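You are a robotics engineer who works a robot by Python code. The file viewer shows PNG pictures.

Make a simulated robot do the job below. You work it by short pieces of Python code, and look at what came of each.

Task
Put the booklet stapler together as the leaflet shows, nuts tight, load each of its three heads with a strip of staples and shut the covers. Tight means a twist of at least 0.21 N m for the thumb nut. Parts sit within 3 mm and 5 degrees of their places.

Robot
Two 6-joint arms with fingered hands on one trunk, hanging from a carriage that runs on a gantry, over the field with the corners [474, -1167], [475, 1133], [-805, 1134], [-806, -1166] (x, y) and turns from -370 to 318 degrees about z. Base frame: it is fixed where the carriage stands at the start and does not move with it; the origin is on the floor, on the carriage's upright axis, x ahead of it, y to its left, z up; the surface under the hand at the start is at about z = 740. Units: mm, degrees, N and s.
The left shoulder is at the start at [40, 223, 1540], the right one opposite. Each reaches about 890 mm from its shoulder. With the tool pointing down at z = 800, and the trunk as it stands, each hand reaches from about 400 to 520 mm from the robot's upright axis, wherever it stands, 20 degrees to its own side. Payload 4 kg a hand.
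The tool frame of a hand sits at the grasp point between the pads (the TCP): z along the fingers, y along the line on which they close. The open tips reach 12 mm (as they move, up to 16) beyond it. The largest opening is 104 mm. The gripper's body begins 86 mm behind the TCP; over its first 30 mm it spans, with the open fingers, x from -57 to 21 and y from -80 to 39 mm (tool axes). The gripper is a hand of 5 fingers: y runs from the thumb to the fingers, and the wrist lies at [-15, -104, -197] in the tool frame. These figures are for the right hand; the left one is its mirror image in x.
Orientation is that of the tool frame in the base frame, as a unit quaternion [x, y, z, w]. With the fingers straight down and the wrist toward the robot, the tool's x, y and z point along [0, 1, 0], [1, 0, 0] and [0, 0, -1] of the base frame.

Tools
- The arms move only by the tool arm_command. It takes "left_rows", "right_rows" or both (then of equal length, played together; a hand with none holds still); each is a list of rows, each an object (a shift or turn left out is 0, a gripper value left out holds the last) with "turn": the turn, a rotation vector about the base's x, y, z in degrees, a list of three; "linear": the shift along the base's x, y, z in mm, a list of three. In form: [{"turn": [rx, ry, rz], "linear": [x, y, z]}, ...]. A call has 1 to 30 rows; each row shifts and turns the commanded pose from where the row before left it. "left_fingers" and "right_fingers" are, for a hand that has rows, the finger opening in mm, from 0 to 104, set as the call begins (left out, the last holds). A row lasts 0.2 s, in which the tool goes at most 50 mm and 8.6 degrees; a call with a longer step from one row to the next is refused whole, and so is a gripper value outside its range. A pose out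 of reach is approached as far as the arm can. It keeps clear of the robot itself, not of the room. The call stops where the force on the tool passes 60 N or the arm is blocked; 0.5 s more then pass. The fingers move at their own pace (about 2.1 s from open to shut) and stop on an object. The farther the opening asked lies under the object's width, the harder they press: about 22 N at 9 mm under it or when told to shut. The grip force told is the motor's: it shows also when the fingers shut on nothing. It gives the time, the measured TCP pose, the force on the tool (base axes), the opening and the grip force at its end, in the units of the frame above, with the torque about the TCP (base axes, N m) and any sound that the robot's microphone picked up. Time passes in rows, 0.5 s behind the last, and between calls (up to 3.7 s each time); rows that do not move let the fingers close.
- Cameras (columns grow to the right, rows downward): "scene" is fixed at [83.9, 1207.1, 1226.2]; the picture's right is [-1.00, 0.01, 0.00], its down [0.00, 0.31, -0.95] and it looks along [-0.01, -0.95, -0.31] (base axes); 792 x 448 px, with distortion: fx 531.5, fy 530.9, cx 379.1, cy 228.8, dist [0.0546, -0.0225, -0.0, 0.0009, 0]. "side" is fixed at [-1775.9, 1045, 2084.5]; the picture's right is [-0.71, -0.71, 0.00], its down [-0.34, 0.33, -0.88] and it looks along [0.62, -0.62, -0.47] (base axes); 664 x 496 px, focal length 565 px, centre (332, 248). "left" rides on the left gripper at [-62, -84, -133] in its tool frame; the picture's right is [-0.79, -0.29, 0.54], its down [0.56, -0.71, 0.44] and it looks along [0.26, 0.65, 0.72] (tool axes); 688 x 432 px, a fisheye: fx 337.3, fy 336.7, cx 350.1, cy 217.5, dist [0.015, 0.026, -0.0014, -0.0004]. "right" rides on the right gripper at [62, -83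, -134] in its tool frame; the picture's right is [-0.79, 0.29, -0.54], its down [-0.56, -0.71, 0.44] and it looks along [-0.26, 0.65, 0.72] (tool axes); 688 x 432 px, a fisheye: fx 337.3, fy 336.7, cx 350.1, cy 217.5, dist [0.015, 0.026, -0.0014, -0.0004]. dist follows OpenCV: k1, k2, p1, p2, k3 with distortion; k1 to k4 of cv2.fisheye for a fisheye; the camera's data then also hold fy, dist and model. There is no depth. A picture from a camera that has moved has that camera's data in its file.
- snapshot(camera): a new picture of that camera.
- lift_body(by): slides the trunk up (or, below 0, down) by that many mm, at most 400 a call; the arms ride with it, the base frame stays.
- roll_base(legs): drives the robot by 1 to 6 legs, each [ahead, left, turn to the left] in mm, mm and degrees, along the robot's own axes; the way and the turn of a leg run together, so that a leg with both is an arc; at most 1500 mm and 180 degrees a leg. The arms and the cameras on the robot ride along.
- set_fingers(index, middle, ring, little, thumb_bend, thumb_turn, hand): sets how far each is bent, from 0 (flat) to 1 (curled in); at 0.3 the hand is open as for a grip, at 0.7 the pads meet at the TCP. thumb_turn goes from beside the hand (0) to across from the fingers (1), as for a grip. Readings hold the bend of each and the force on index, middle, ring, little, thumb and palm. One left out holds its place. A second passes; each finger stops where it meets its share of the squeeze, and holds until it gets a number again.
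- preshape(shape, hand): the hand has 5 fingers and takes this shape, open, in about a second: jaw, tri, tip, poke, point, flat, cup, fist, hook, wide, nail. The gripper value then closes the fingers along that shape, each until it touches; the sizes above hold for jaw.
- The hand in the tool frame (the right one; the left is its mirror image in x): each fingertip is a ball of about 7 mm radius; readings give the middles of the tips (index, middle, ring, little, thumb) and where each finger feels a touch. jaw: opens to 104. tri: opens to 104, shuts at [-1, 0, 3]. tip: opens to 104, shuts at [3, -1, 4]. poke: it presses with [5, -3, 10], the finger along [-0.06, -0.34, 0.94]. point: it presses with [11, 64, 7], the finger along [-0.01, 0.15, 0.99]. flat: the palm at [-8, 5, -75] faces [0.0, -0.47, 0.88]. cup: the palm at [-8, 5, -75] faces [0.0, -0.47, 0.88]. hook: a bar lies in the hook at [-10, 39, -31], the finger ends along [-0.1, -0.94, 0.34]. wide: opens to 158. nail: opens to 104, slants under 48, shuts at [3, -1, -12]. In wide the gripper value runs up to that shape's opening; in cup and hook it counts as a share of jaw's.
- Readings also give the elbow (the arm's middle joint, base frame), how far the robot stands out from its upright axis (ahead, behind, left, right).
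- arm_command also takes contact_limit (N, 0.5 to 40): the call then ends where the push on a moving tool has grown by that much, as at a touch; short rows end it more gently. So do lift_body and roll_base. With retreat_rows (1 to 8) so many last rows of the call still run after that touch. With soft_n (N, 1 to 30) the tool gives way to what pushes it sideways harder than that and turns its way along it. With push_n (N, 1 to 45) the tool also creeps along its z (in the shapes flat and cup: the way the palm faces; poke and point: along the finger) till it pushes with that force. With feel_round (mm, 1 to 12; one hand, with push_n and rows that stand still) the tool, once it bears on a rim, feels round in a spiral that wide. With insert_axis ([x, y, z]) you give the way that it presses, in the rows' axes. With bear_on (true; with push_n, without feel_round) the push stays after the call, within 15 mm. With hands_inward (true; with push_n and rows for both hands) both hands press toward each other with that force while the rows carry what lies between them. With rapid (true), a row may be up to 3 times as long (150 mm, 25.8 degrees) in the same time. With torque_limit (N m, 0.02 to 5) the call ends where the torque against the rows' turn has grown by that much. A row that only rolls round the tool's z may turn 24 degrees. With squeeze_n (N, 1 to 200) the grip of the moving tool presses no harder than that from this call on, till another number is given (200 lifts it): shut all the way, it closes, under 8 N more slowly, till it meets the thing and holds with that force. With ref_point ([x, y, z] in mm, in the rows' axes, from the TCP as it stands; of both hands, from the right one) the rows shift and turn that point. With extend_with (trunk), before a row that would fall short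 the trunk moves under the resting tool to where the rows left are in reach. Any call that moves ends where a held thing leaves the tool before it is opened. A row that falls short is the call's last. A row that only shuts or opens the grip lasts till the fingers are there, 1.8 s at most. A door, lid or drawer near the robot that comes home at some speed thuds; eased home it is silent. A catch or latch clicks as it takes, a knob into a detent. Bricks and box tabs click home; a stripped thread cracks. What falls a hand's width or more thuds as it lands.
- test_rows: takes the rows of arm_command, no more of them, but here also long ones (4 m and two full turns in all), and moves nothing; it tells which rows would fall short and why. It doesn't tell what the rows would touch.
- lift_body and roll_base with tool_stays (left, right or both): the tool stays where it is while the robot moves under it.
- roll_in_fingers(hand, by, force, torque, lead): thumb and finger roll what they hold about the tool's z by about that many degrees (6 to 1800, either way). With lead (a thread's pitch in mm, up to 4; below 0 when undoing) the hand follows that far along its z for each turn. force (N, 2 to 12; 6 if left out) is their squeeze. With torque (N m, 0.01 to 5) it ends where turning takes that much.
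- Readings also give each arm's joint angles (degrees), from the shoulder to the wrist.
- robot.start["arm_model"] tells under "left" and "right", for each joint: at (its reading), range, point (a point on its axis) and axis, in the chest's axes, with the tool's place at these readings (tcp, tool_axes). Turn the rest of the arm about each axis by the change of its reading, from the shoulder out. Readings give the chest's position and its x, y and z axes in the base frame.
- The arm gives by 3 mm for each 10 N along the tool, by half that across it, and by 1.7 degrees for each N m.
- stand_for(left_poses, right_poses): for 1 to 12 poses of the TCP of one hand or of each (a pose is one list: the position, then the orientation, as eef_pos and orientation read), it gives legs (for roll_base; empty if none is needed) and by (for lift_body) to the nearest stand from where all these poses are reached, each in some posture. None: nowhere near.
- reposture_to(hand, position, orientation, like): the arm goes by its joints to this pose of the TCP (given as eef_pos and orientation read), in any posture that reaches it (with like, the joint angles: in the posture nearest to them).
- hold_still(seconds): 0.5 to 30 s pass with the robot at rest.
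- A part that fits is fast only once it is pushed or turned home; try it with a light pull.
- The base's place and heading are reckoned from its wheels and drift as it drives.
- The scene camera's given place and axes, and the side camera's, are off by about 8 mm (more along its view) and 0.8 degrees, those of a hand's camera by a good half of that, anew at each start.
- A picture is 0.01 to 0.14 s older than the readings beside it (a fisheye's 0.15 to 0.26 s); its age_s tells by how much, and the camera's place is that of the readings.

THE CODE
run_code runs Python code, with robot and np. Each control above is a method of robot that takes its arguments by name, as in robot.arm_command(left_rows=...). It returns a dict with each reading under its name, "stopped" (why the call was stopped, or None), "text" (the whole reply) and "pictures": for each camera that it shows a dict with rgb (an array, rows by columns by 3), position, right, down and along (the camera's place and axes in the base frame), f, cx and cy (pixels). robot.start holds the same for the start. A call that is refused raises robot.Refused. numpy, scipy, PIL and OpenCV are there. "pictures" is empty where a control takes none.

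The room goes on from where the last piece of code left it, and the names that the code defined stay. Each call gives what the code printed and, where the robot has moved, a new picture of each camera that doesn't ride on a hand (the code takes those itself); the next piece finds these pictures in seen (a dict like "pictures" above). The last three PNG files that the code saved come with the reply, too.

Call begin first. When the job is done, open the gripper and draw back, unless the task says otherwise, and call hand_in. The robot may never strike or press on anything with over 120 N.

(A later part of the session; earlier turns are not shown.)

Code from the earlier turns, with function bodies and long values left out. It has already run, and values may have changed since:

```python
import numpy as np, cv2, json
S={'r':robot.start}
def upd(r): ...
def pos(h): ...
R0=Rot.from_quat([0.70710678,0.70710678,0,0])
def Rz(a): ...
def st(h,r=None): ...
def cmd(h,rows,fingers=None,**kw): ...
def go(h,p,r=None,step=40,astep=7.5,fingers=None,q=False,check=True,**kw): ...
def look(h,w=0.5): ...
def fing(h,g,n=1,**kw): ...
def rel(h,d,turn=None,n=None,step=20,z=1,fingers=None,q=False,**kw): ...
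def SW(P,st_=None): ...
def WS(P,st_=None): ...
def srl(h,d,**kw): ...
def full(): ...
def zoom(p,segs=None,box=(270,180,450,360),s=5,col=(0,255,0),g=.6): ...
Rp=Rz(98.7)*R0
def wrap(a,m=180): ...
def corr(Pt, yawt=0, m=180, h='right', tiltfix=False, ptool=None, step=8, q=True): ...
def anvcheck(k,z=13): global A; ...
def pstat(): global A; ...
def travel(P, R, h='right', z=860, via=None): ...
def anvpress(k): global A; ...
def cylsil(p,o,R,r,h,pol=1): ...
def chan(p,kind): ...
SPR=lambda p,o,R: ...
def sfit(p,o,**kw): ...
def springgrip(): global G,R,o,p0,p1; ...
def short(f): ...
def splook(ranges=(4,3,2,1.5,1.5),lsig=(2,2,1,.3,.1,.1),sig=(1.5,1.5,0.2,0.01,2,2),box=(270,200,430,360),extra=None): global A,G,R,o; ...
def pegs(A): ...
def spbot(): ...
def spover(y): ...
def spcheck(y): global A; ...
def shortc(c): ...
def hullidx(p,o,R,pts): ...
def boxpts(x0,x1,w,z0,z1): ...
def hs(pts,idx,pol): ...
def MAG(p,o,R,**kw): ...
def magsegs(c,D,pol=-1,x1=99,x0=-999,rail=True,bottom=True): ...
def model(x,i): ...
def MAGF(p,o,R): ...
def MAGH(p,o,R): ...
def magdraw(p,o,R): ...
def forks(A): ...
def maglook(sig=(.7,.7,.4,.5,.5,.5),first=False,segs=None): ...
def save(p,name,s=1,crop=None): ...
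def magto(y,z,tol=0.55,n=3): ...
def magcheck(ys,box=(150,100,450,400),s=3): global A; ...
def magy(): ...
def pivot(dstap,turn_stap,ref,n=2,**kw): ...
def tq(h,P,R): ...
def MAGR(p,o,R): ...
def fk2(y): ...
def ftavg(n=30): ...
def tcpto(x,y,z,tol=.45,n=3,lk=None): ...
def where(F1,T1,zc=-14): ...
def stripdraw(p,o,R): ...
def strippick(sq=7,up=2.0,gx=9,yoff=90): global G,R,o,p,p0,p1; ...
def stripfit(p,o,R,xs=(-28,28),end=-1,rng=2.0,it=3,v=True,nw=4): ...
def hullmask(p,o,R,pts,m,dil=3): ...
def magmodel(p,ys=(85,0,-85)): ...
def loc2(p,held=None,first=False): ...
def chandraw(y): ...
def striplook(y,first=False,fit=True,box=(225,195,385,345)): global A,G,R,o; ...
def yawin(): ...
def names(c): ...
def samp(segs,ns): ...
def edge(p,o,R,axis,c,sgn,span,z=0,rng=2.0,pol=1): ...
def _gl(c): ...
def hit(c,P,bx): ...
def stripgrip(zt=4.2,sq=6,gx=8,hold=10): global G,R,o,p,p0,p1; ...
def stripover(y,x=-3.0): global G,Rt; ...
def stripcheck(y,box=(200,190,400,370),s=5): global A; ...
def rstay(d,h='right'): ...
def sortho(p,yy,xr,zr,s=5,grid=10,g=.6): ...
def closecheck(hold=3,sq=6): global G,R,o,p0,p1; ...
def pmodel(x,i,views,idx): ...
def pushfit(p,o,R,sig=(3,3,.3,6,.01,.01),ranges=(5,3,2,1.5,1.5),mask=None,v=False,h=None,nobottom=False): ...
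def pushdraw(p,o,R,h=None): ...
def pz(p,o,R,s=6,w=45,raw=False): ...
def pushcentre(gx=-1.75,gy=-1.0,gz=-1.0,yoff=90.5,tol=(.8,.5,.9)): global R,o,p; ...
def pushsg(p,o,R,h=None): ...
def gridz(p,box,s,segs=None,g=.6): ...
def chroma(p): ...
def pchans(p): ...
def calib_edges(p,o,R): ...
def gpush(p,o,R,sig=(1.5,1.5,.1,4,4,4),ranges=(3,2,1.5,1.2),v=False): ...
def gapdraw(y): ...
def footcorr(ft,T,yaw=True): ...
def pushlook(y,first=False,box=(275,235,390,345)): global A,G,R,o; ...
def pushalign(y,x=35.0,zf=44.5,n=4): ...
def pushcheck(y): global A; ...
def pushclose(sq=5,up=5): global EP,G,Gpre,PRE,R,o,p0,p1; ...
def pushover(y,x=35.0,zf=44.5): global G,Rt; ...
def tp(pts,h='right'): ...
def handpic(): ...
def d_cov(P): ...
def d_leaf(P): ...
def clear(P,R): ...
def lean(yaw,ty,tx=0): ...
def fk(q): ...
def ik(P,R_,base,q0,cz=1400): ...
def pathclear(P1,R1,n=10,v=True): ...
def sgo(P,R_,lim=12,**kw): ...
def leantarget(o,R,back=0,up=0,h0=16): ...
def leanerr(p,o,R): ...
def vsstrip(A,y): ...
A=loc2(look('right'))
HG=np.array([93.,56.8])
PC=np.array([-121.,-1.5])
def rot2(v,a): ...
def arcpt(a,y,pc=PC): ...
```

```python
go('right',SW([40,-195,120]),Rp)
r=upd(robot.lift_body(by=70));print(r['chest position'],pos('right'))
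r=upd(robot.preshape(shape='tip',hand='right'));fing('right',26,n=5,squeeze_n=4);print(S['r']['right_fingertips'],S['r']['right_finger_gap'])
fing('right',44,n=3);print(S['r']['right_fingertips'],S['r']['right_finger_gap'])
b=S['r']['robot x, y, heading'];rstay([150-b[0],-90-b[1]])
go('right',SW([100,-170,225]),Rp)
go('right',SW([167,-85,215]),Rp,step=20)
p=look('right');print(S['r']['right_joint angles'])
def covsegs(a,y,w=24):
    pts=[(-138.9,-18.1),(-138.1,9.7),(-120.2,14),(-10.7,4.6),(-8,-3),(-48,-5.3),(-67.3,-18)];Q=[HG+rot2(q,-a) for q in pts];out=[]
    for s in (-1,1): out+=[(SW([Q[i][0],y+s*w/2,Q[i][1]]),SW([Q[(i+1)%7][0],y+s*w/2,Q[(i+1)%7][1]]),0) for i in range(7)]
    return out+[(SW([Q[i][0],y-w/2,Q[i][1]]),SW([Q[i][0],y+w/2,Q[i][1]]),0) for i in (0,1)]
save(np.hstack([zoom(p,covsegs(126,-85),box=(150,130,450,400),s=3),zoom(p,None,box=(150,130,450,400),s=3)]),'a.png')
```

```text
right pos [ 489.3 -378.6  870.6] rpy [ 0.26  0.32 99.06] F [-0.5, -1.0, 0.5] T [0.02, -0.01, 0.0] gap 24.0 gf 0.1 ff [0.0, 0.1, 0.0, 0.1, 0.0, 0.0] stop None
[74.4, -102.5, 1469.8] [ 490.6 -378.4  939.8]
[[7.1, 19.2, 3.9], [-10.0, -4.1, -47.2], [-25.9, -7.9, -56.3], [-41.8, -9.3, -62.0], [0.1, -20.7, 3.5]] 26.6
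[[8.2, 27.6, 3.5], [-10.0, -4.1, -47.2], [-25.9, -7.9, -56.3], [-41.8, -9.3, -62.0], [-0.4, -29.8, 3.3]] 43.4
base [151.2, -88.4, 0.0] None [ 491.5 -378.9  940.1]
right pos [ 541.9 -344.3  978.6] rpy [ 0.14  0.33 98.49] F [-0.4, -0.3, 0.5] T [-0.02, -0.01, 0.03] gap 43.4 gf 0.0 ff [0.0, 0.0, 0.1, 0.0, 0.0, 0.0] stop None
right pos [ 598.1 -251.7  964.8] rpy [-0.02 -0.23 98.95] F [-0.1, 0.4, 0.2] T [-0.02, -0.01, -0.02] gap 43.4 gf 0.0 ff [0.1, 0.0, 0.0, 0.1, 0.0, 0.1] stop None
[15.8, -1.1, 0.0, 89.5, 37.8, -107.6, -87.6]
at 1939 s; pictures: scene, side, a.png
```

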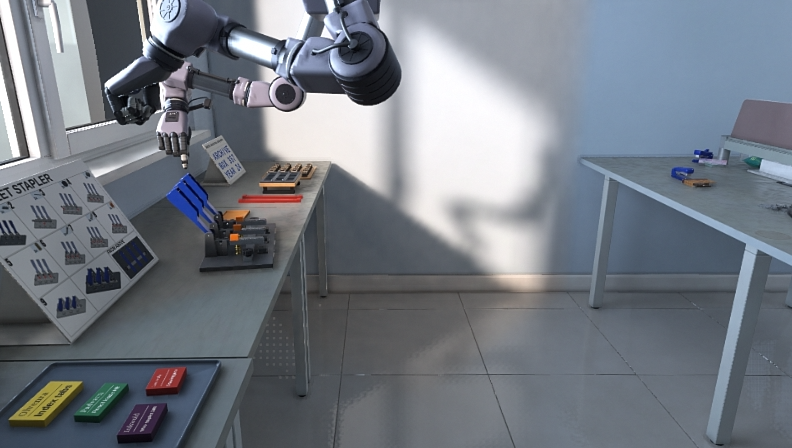

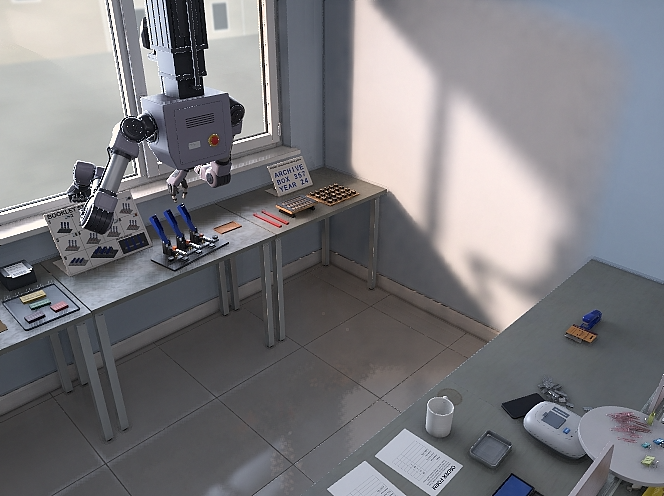

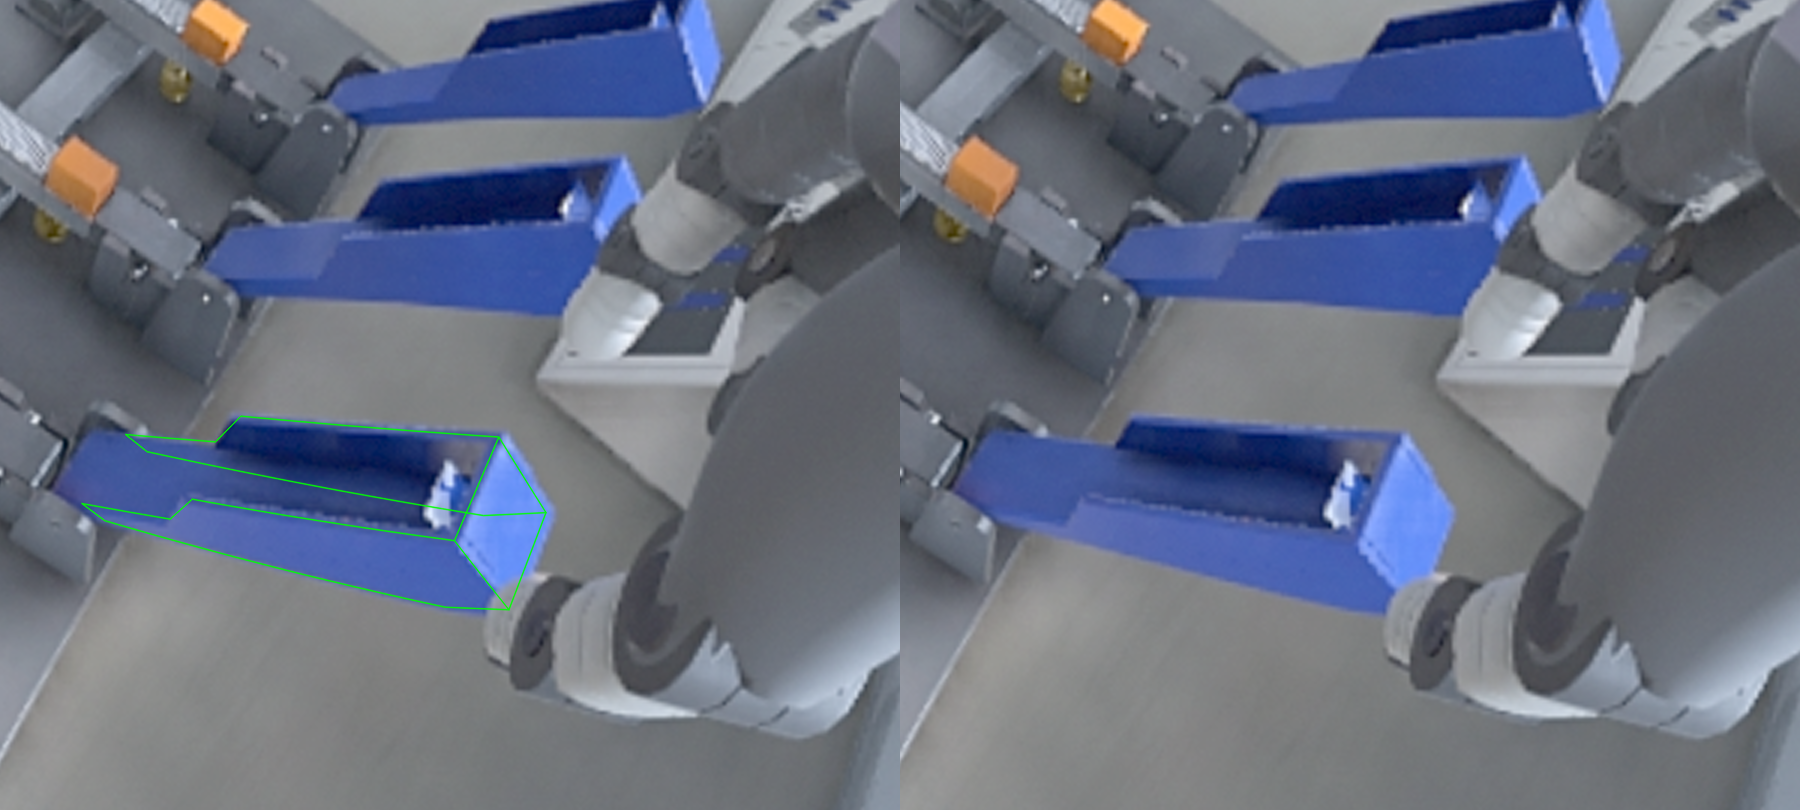

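```python
RC=Rz(89.2)*R0;PIN=np.array([3.6,-.8,3.7])
def ctcp(a,y): return SW(arcpt(a,y))-RC.apply(PIN)
def Fs(): return Rz(-8.7).apply(S['r'].get('right_mean force') or S['r']['right_force'])
def cstate(y,box=(170,150,450,400),s=3,show=True):
    p=look('right');c=WS(tp([PIN])[0]);v=c[[0,2]]-HG;a=np.degrees(np.arctan2(PC[1],PC[0])-np.arctan2(v[1],v[0]))%360;a=a-360 if a>300 else a
    F=Fs();u=v/np.linalg.norm(v)
    print('pinch',c,'angle %.1f r %.1f'%(a,np.linalg.norm(v)),'F radial %.1f tang(close+) %.1f side %.1f'%(F[[0,2]]@u,F[[0,2]]@np.array([-u[1],u[0]]),F[1]),'ff',S['r']['right_finger forces'],'gap',S['r']['right_finger_gap'])
    im=np.hstack([zoom(p,covsegs(a,y,25),box=box,s=s),zoom(p,None,box=box,s=s)])
    if show: save(im,'a.png')
    return a,p
def swing(a0,a1,y,da=2.4,lim=6,**kw):
    n=int(np.ceil(abs(a1-a0)/da));A_=np.linspace(a0,a1,n+1);P=[ctcp(a,y) for a in A_]
    rows=[{'linear':(P[i+1]-P[i]).tolist()} for i in range(n)]
    for i in range(0,n,30):
        r=cmd('right',rows[i:i+30],contact_limit=lim,**kw)
        if r['stopped']: break
    return r
go('right',ctcp(126,-85)+[0,0,48],RC)
r=go('right',ctcp(126,-85),RC,step=4,contact_limit=2.5);assert not r['stopped']
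a,p=cstate(-85)
fing('right',0,n=6,squeeze_n=4)
a,p=cstate(-85);print(p['tips'])
r=swing(126,96,-85)
a,p=cstate(-85)
```

```text
right pos [ 596.8 -249.3  957.6] rpy [-0.34 -0.23 89.08] F [-0.1, 1.1, -1.3] T [0.04, 0.02, -0.01] gap 43.4 gf 0.0 ff [0.1, 0.1, 0.0, 0.1, 0.0, 0.0] stop None
right pos [ 595.2 -251.   909.7] rpy [ 0.   -0.11 89.08] F [0.1, 0.3, 0.4] T [-0.01, 0.0, -0.01] gap 43.4 gf 0.1 ff [0.1, 0.0, 0.1, 0.0, 0.0, 0.0] stop None
pinch [161.89 -85.   155.1 ] angle 125.7 r 120.0 F radial 0.0 tang(close+) 0.2 side -0.5 ff [0.1, 0.0, 0.0, 0.1, 0.0, 0.0] gap 43.4
pinch [161.76 -85.18 154.9 ] angle 125.7 r 119.8 F radial -0.0 tang(close+) -0.0 side -0.2 ff [3.0, 0.1, 0.0, 0.0, 3.5, 0.0] gap 23.9
[[7.2, 16.5, 3.9], [-10.1, -2.7, -55.4], [-27.2, -5.7, -63.3], [-41.2, -7.9, -66.8], [0.1, -19.9, 2.2]]
pinch [104.26 -85.49 178.  ] angle 96.0 r 121.7 F radial -0.0 tang(close+) -0.1 side -0.4 ff [3.4, 0.0, 0.0, 0.1, 3.8, 0.0] gap 23.5
at 1951 s; pictures: scene, side, a.png
```

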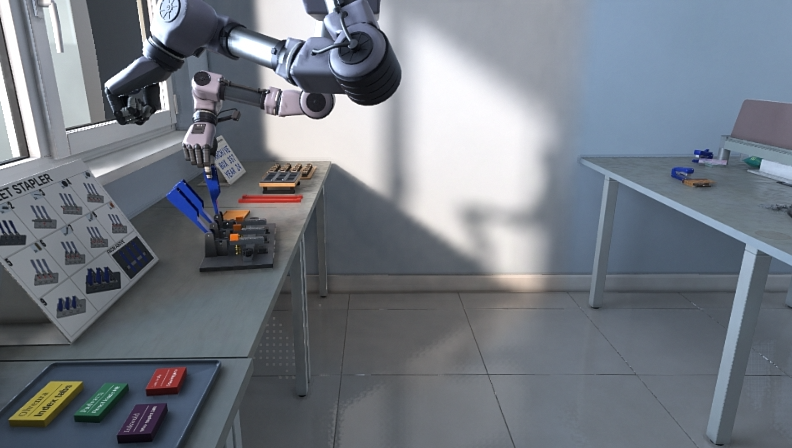

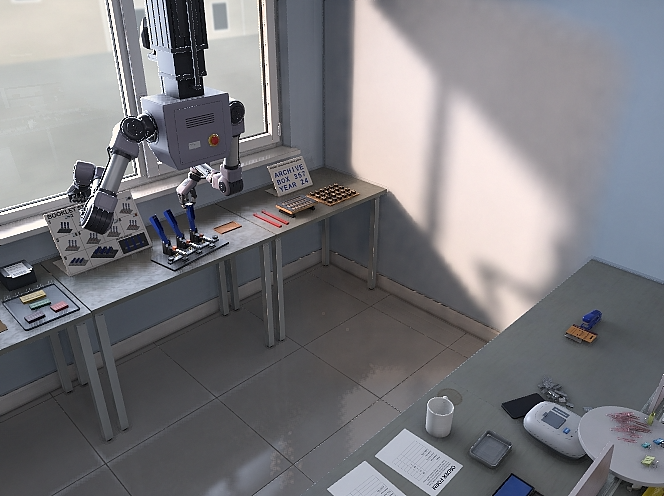

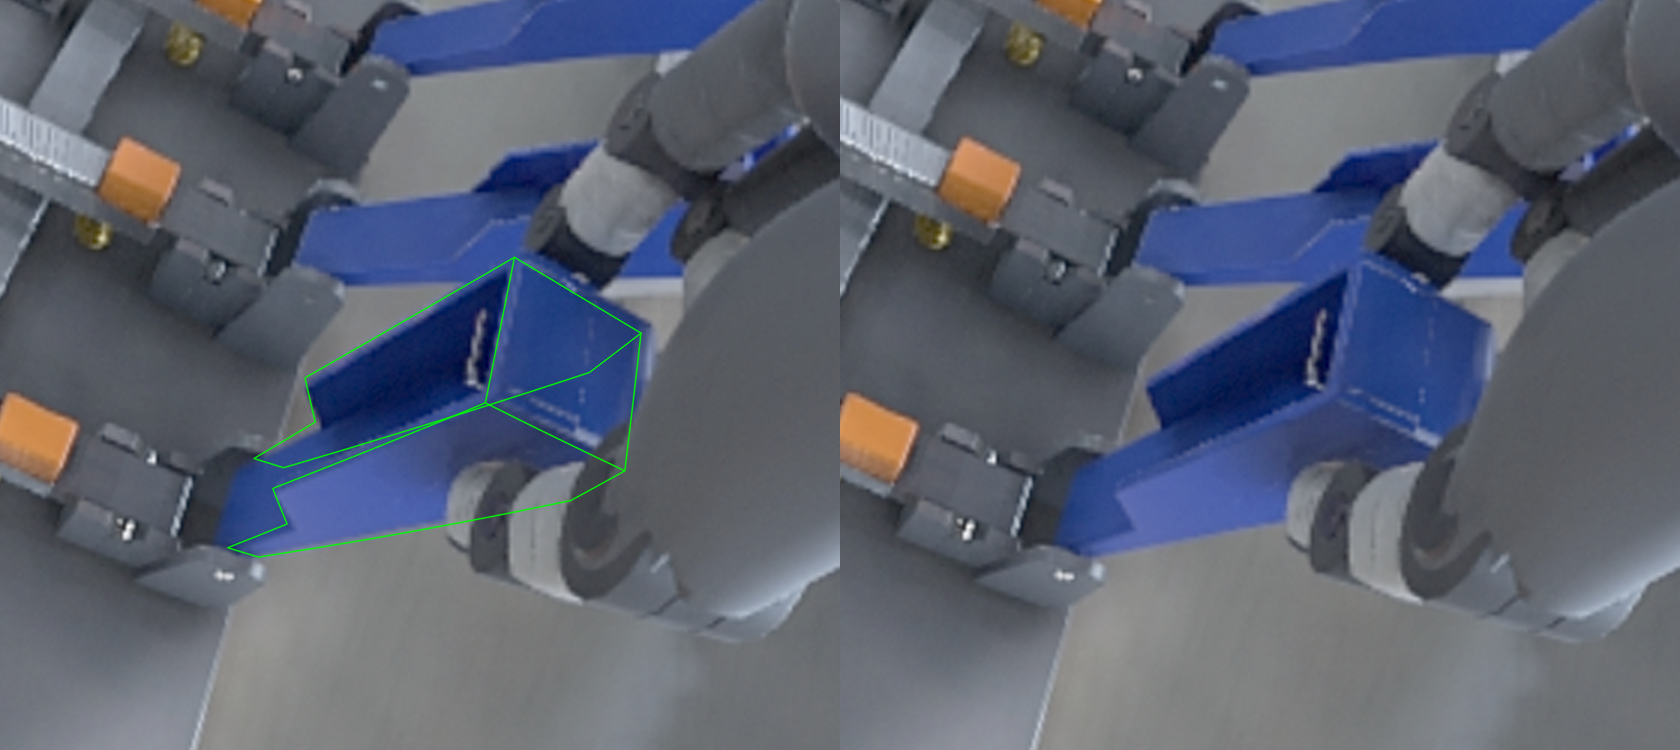

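```python
r=swing(96,55,-85,lim=5)
a,p=cstate(-85)
if not r['stopped']:
    r=swing(55,15,-85,lim=5)
    a,p=cstate(-85,box=(220,170,450,400),s=4)
```

```text
pinch [ 21.5  -86.18 154.4 ] angle 54.5 r 121.0 F radial -1.7 tang(close+) 0.0 side -2.4 ff [2.5, 0.0, 0.0, 0.0, 4.7, 0.0] gap 24.5
pinch [-25.12 -85.43  87.89] angle 15.5 r 122.1 F radial -2.6 tang(close+) -0.1 side -2.3 ff [2.4, 0.0, 0.0, 0.0, 4.7, 0.0] gap 24.5
at 1960 s; pictures: scene, side, a.png
```

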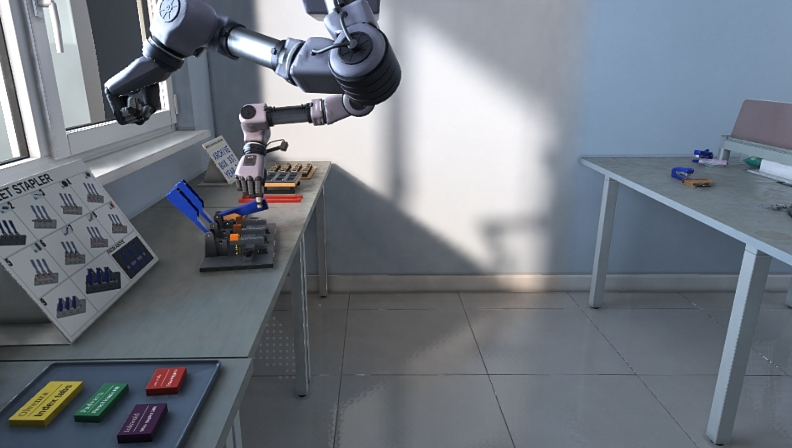

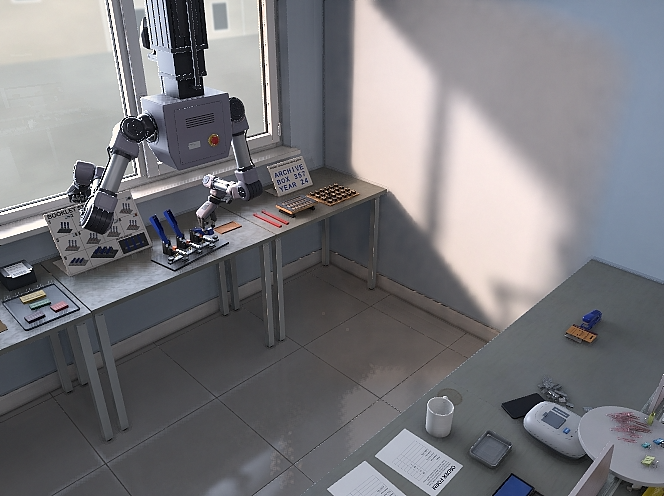

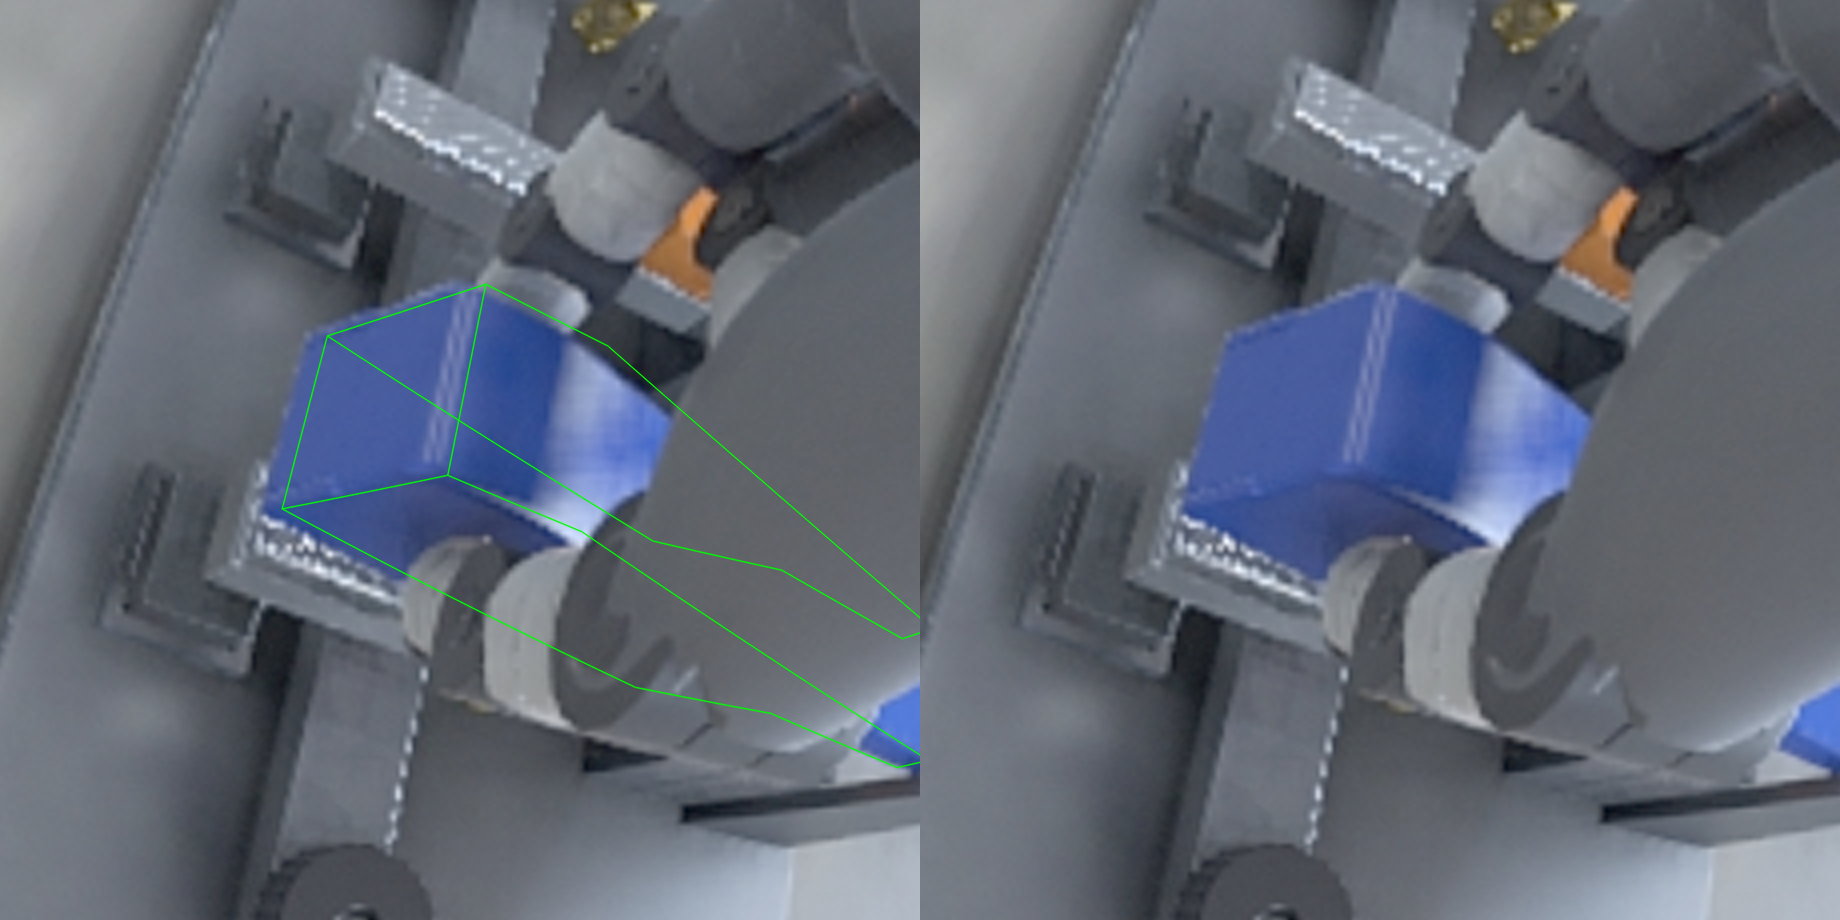

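```python
srl('right',[0.8,-0.7,-0.2],n=2,q=True,z=2)
a,p=cstate(-85,show=False)
r=swing(a,-4,-85,da=.7,lim=2.5);print(r['text'][:300] if 'sound' in r['text'] else '', {k:v for k,v in r.items() if 'sound' in k})
a,p=cstate(-85,box=(220,170,450,400),s=4)
```

```text
pinch [-24.73 -85.49  87.6 ] angle 15.4 r 121.7 F radial -0.7 tang(close+) 0.2 side -1.1 ff [2.8, 0.0, 0.0, 0.0, 4.5, 0.0] gap 24.7
  >> heard: click
  >> stopped in row 21 (right hand): the force on the tool changed by as much as was asked; the commanded pose now lies on the row's line, as far along as the tool got
 {}
pinch [-26.99 -85.13  59.89] angle 2.2 r 120.0 F radial -0.3 tang(close+) 0.2 side -0.1 ff [3.7, 0.0, 0.0, 0.0, 4.0, 0.0] gap 25.0
at 1966 s; pictures: scene, side, a.png
```

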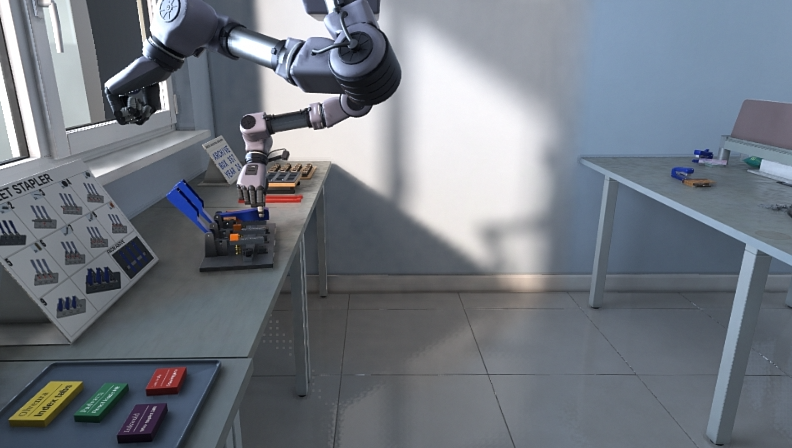

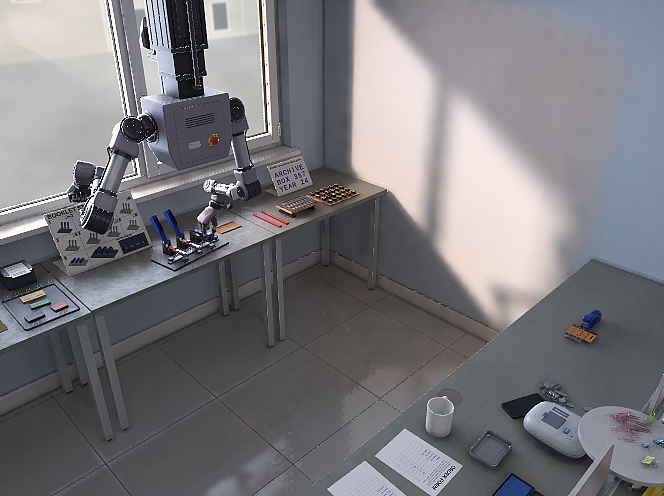

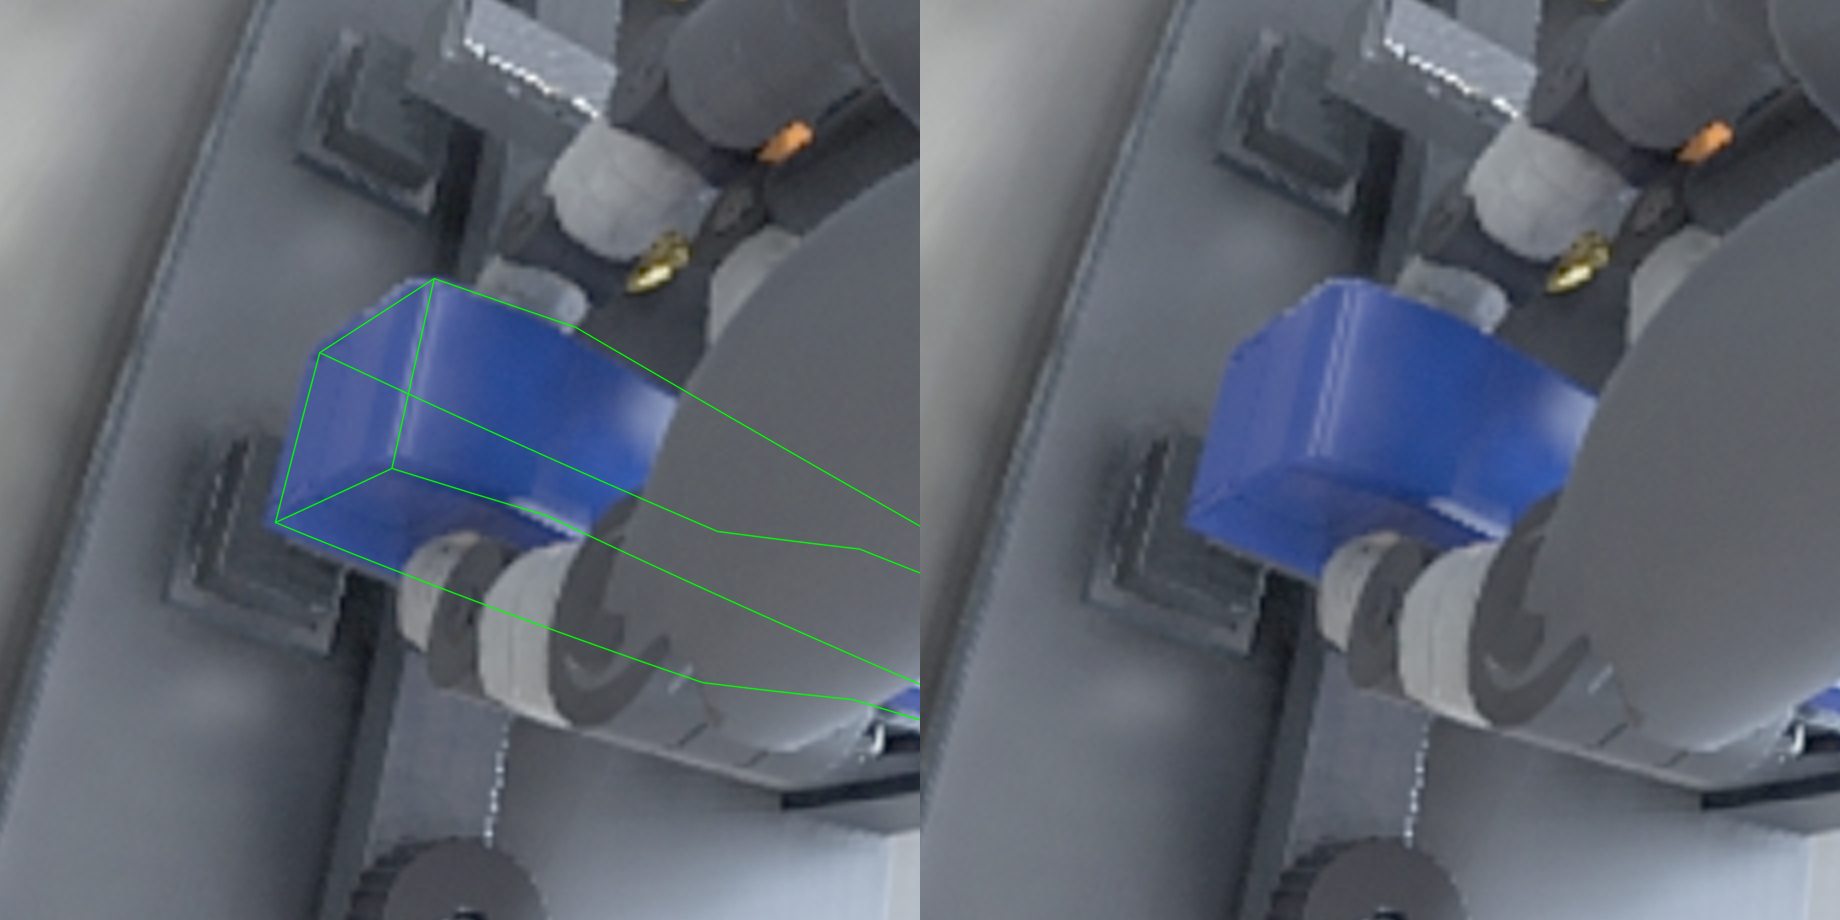

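```python
r=swing(a,a-4,-85,da=.35,lim=3.0)
a,p=cstate(-85,box=(220,170,450,400),s=4)
```

```text
>> stopped in row 5 (right hand): the force on the tool changed by as much as was asked; the commanded pose now lies on the row's line, as far along as the tool got
pinch [-26.83 -85.36  59.3 ] angle 1.9 r 119.9 F radial -0.4 tang(close+) -0.3 side -0.0 ff [3.8, 0.0, 0.0, 0.0, 3.9, 0.0] gap 25.3
at 1968 s; pictures: scene, side, a.png
```

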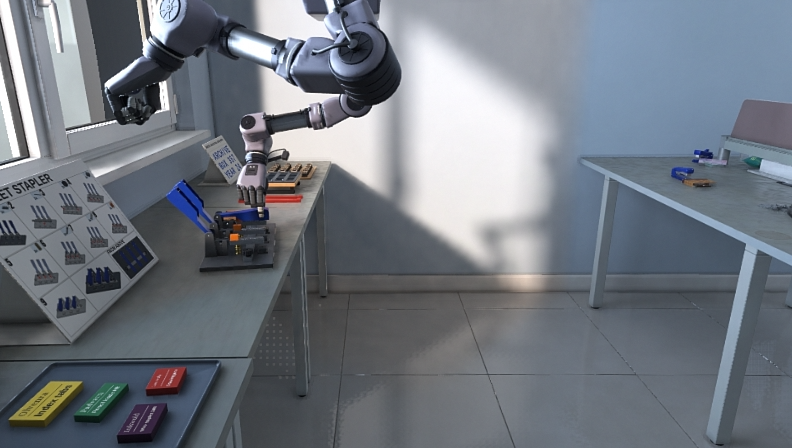

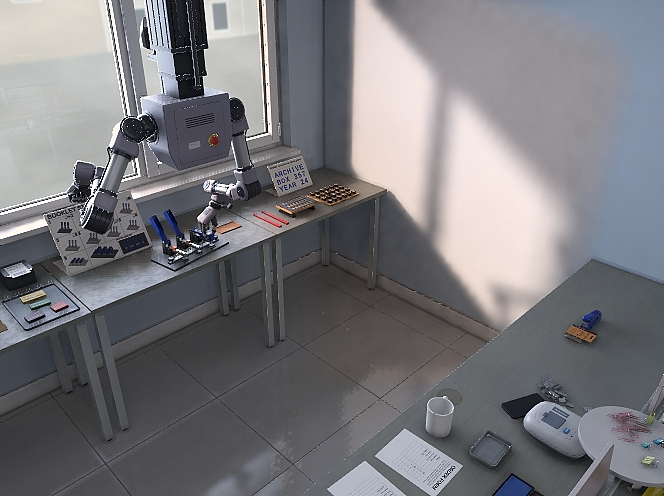

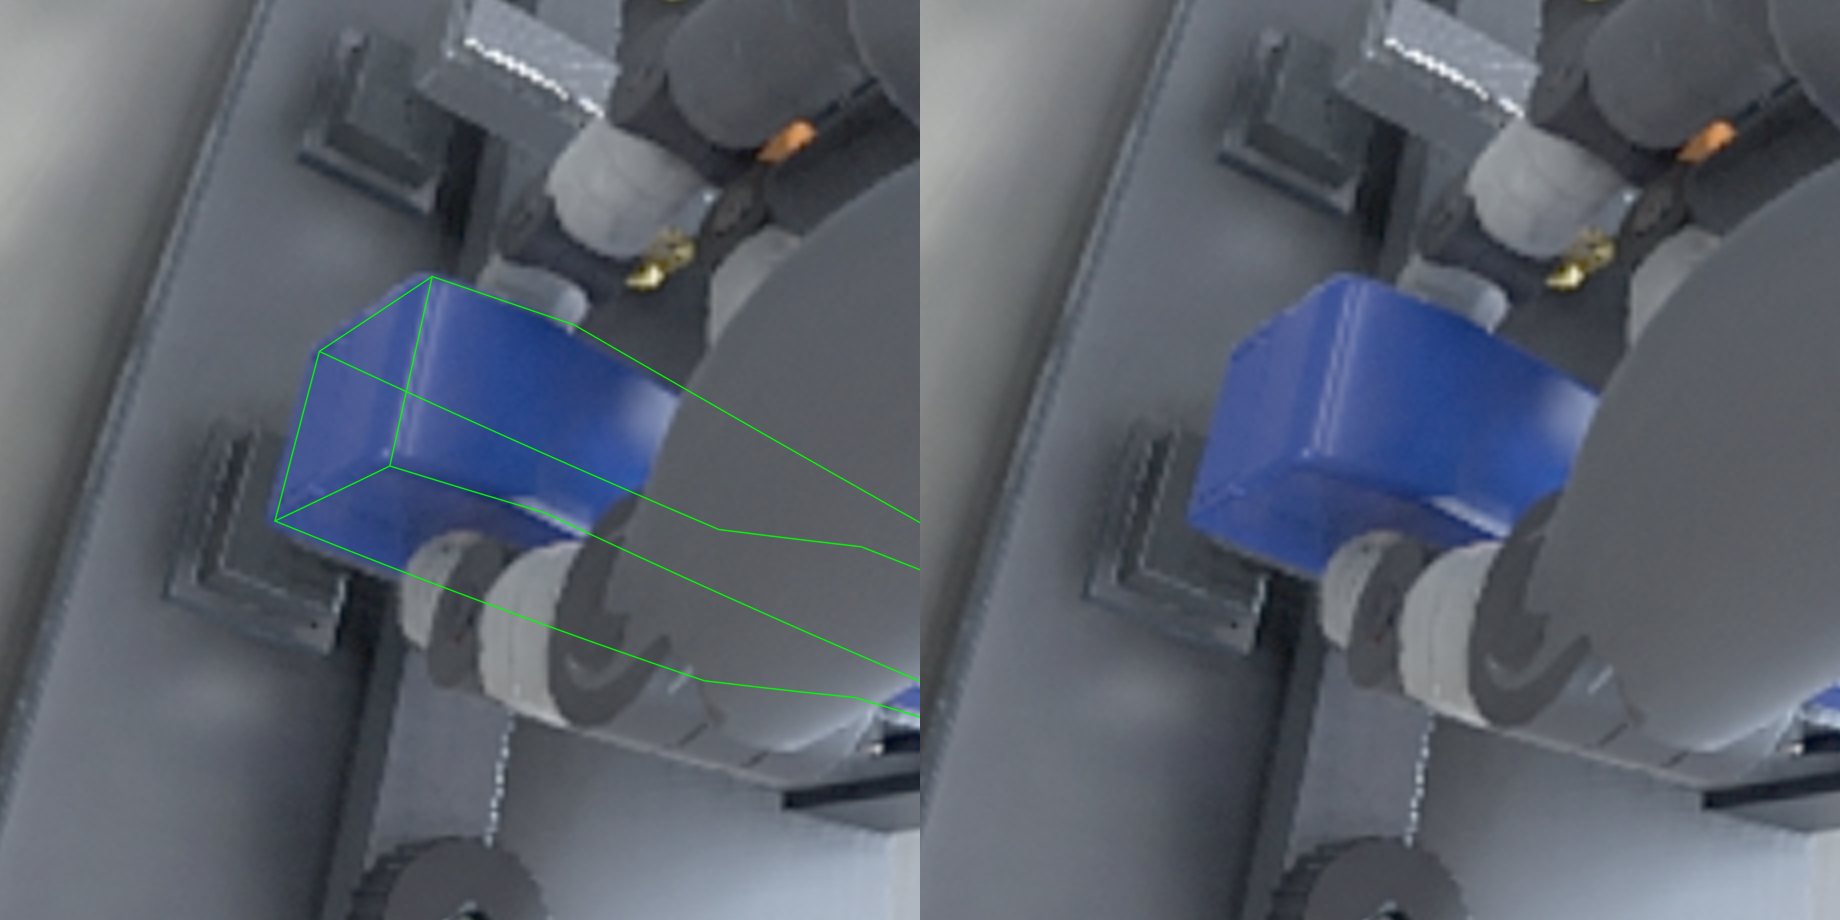

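```python
r=swing(a,a+2.5,-85,da=.3,lim=1.5)
a2,p=cstate(-85,box=(220,170,450,400),s=4)
```

```text
>> stopped in row 5 (right hand): the force on the tool changed by as much as was asked; the commanded pose now lies on the row's line, as far along as the tool got
pinch [-26.8  -85.16  60.1 ] angle 2.3 r 119.8 F radial -0.1 tang(close+) 0.9 side 0.0 ff [3.5, 0.0, 0.1, 0.0, 3.6, 0.0] gap 24.8
at 1970 s; pictures: scene, side, a.png
```

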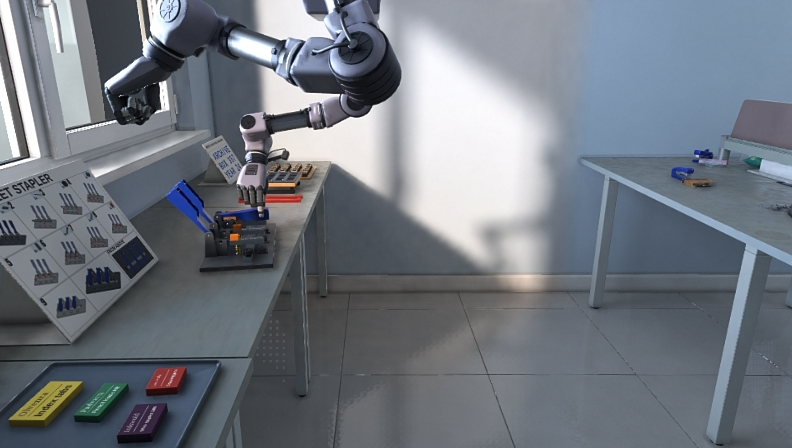

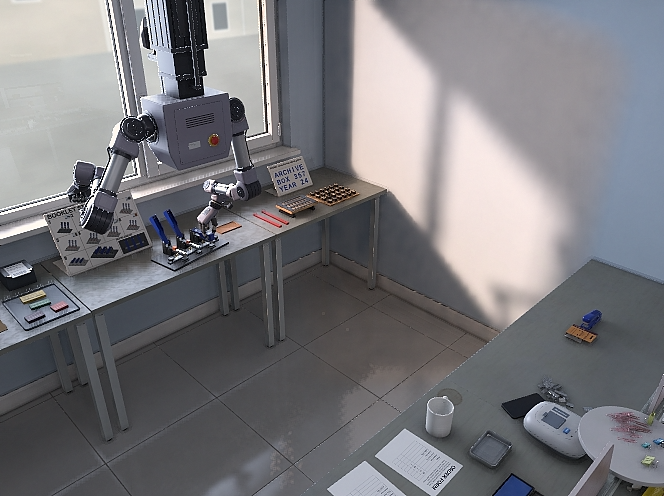

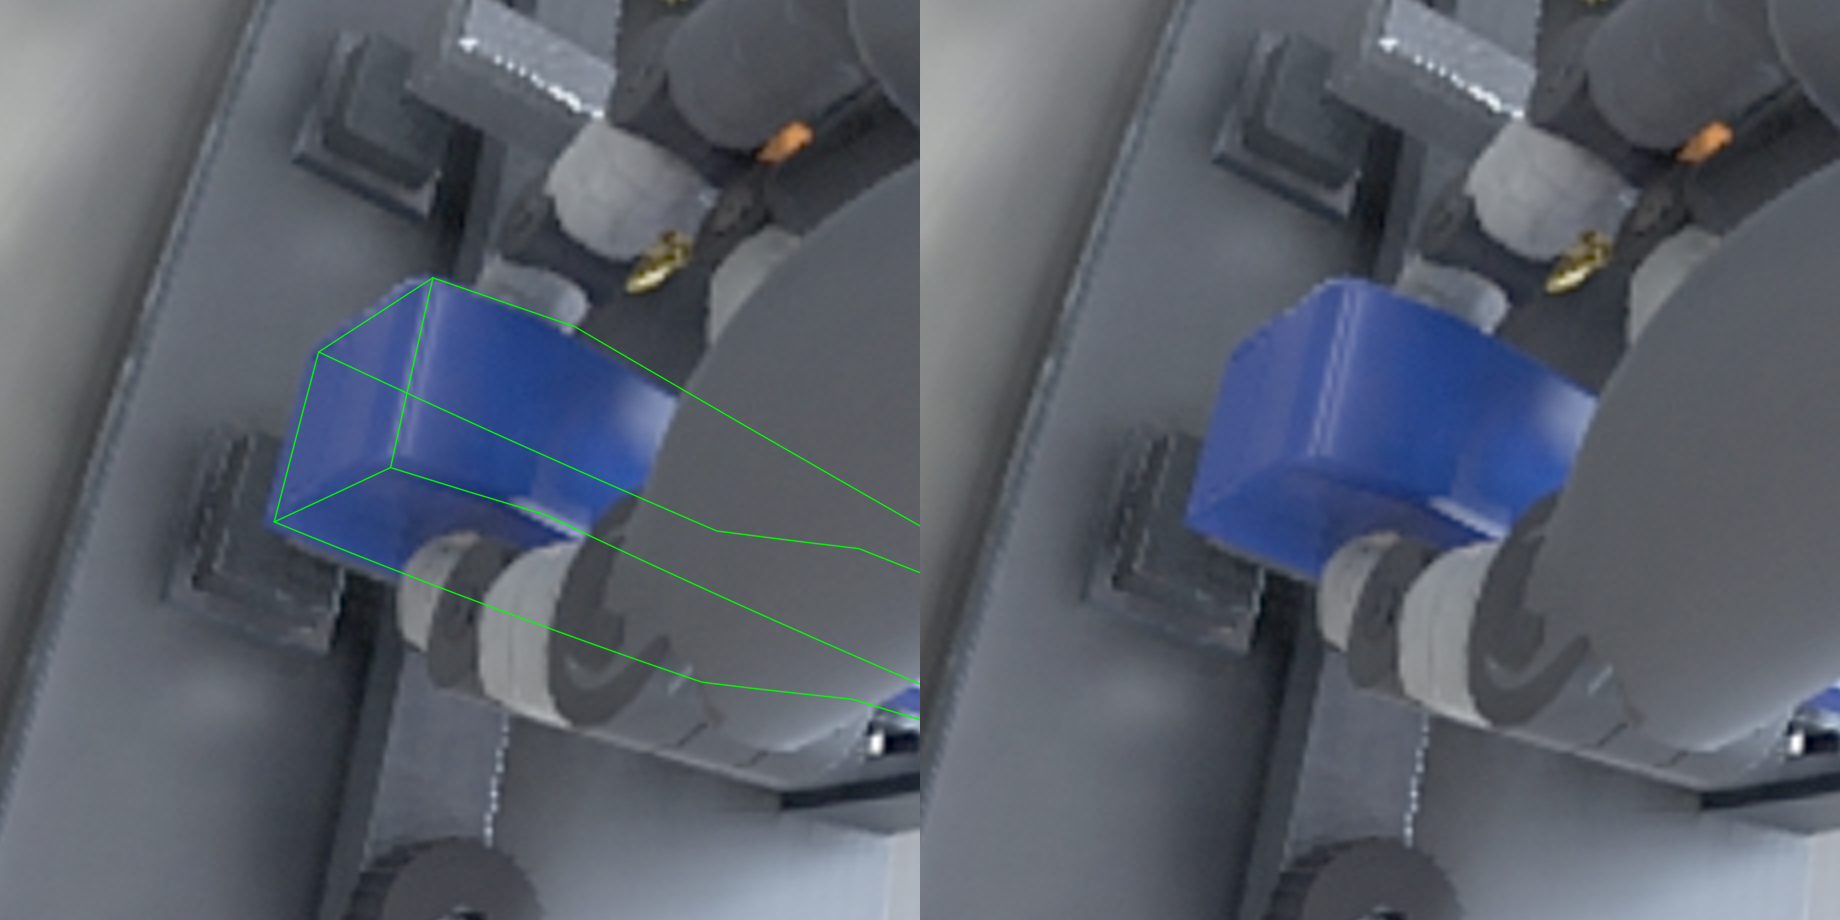

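```python
r=swing(a2,a2-2,-85,da=.3,lim=2.5)
fing('right',44,n=4)
rel('right',[0,0,40],n=4)
go('right',SW([0,-190,100]),Rp)
go('right',SW([75,-200,55]),Rp)
p=look('right');A=loc2(p,(SW([0,-85,0]),Rz(8.7),boxpts(-50,100,28,36,76)));V3=A;print(A['corr'],WS(A['position']))
save(zoom(A,None,box=(130,0,430,200),s=6),'a.png')
save(sortho(A,-85-12.5,(-60,110),(10,90),s=10,grid=5),'c.png')
```

```text
>> stopped in row 4 (right hand): the force on the tool changed by as much as was asked; the commanded pose now lies on the row's line, as far along as the tool got
right pos [ 409.2 -279.8  854.9] rpy [ 0.   -0.11 89.08] F [-0.4, -0.1, 0.9] T [-0.02, 0.03, 0.0] gap 44.8 gf 0.0 ff [0.0, 0.1, 0.0, 0.1, 0.0, 0.1] stop None
right pos [ 446.6 -381.3  847.7] rpy [ 0.01  0.11 98.72] F [0.0, -0.3, -0.4] T [0.0, 0.0, -0.02] gap 44.8 gf 0.0 ff [0.0, 0.0, 0.0, 0.0, 0.0, 0.0] stop None
right pos [ 523.9 -377.5  808.2] rpy [ 0.01  0.11 98.72] F [-1.0, -0.5, -0.1] T [0.0, -0.03, -0.01] gap 44.8 gf 0.1 ff [0.0, 0.0, 0.0, 0.0, 0.0, 0.0] stop None
[ 1.18 -1.1   0.17  0.03  0.07 -0.03] [  12.86 -280.42  189.9 ]
at 1978 s; pictures: scene, side, a.png, c.png
```

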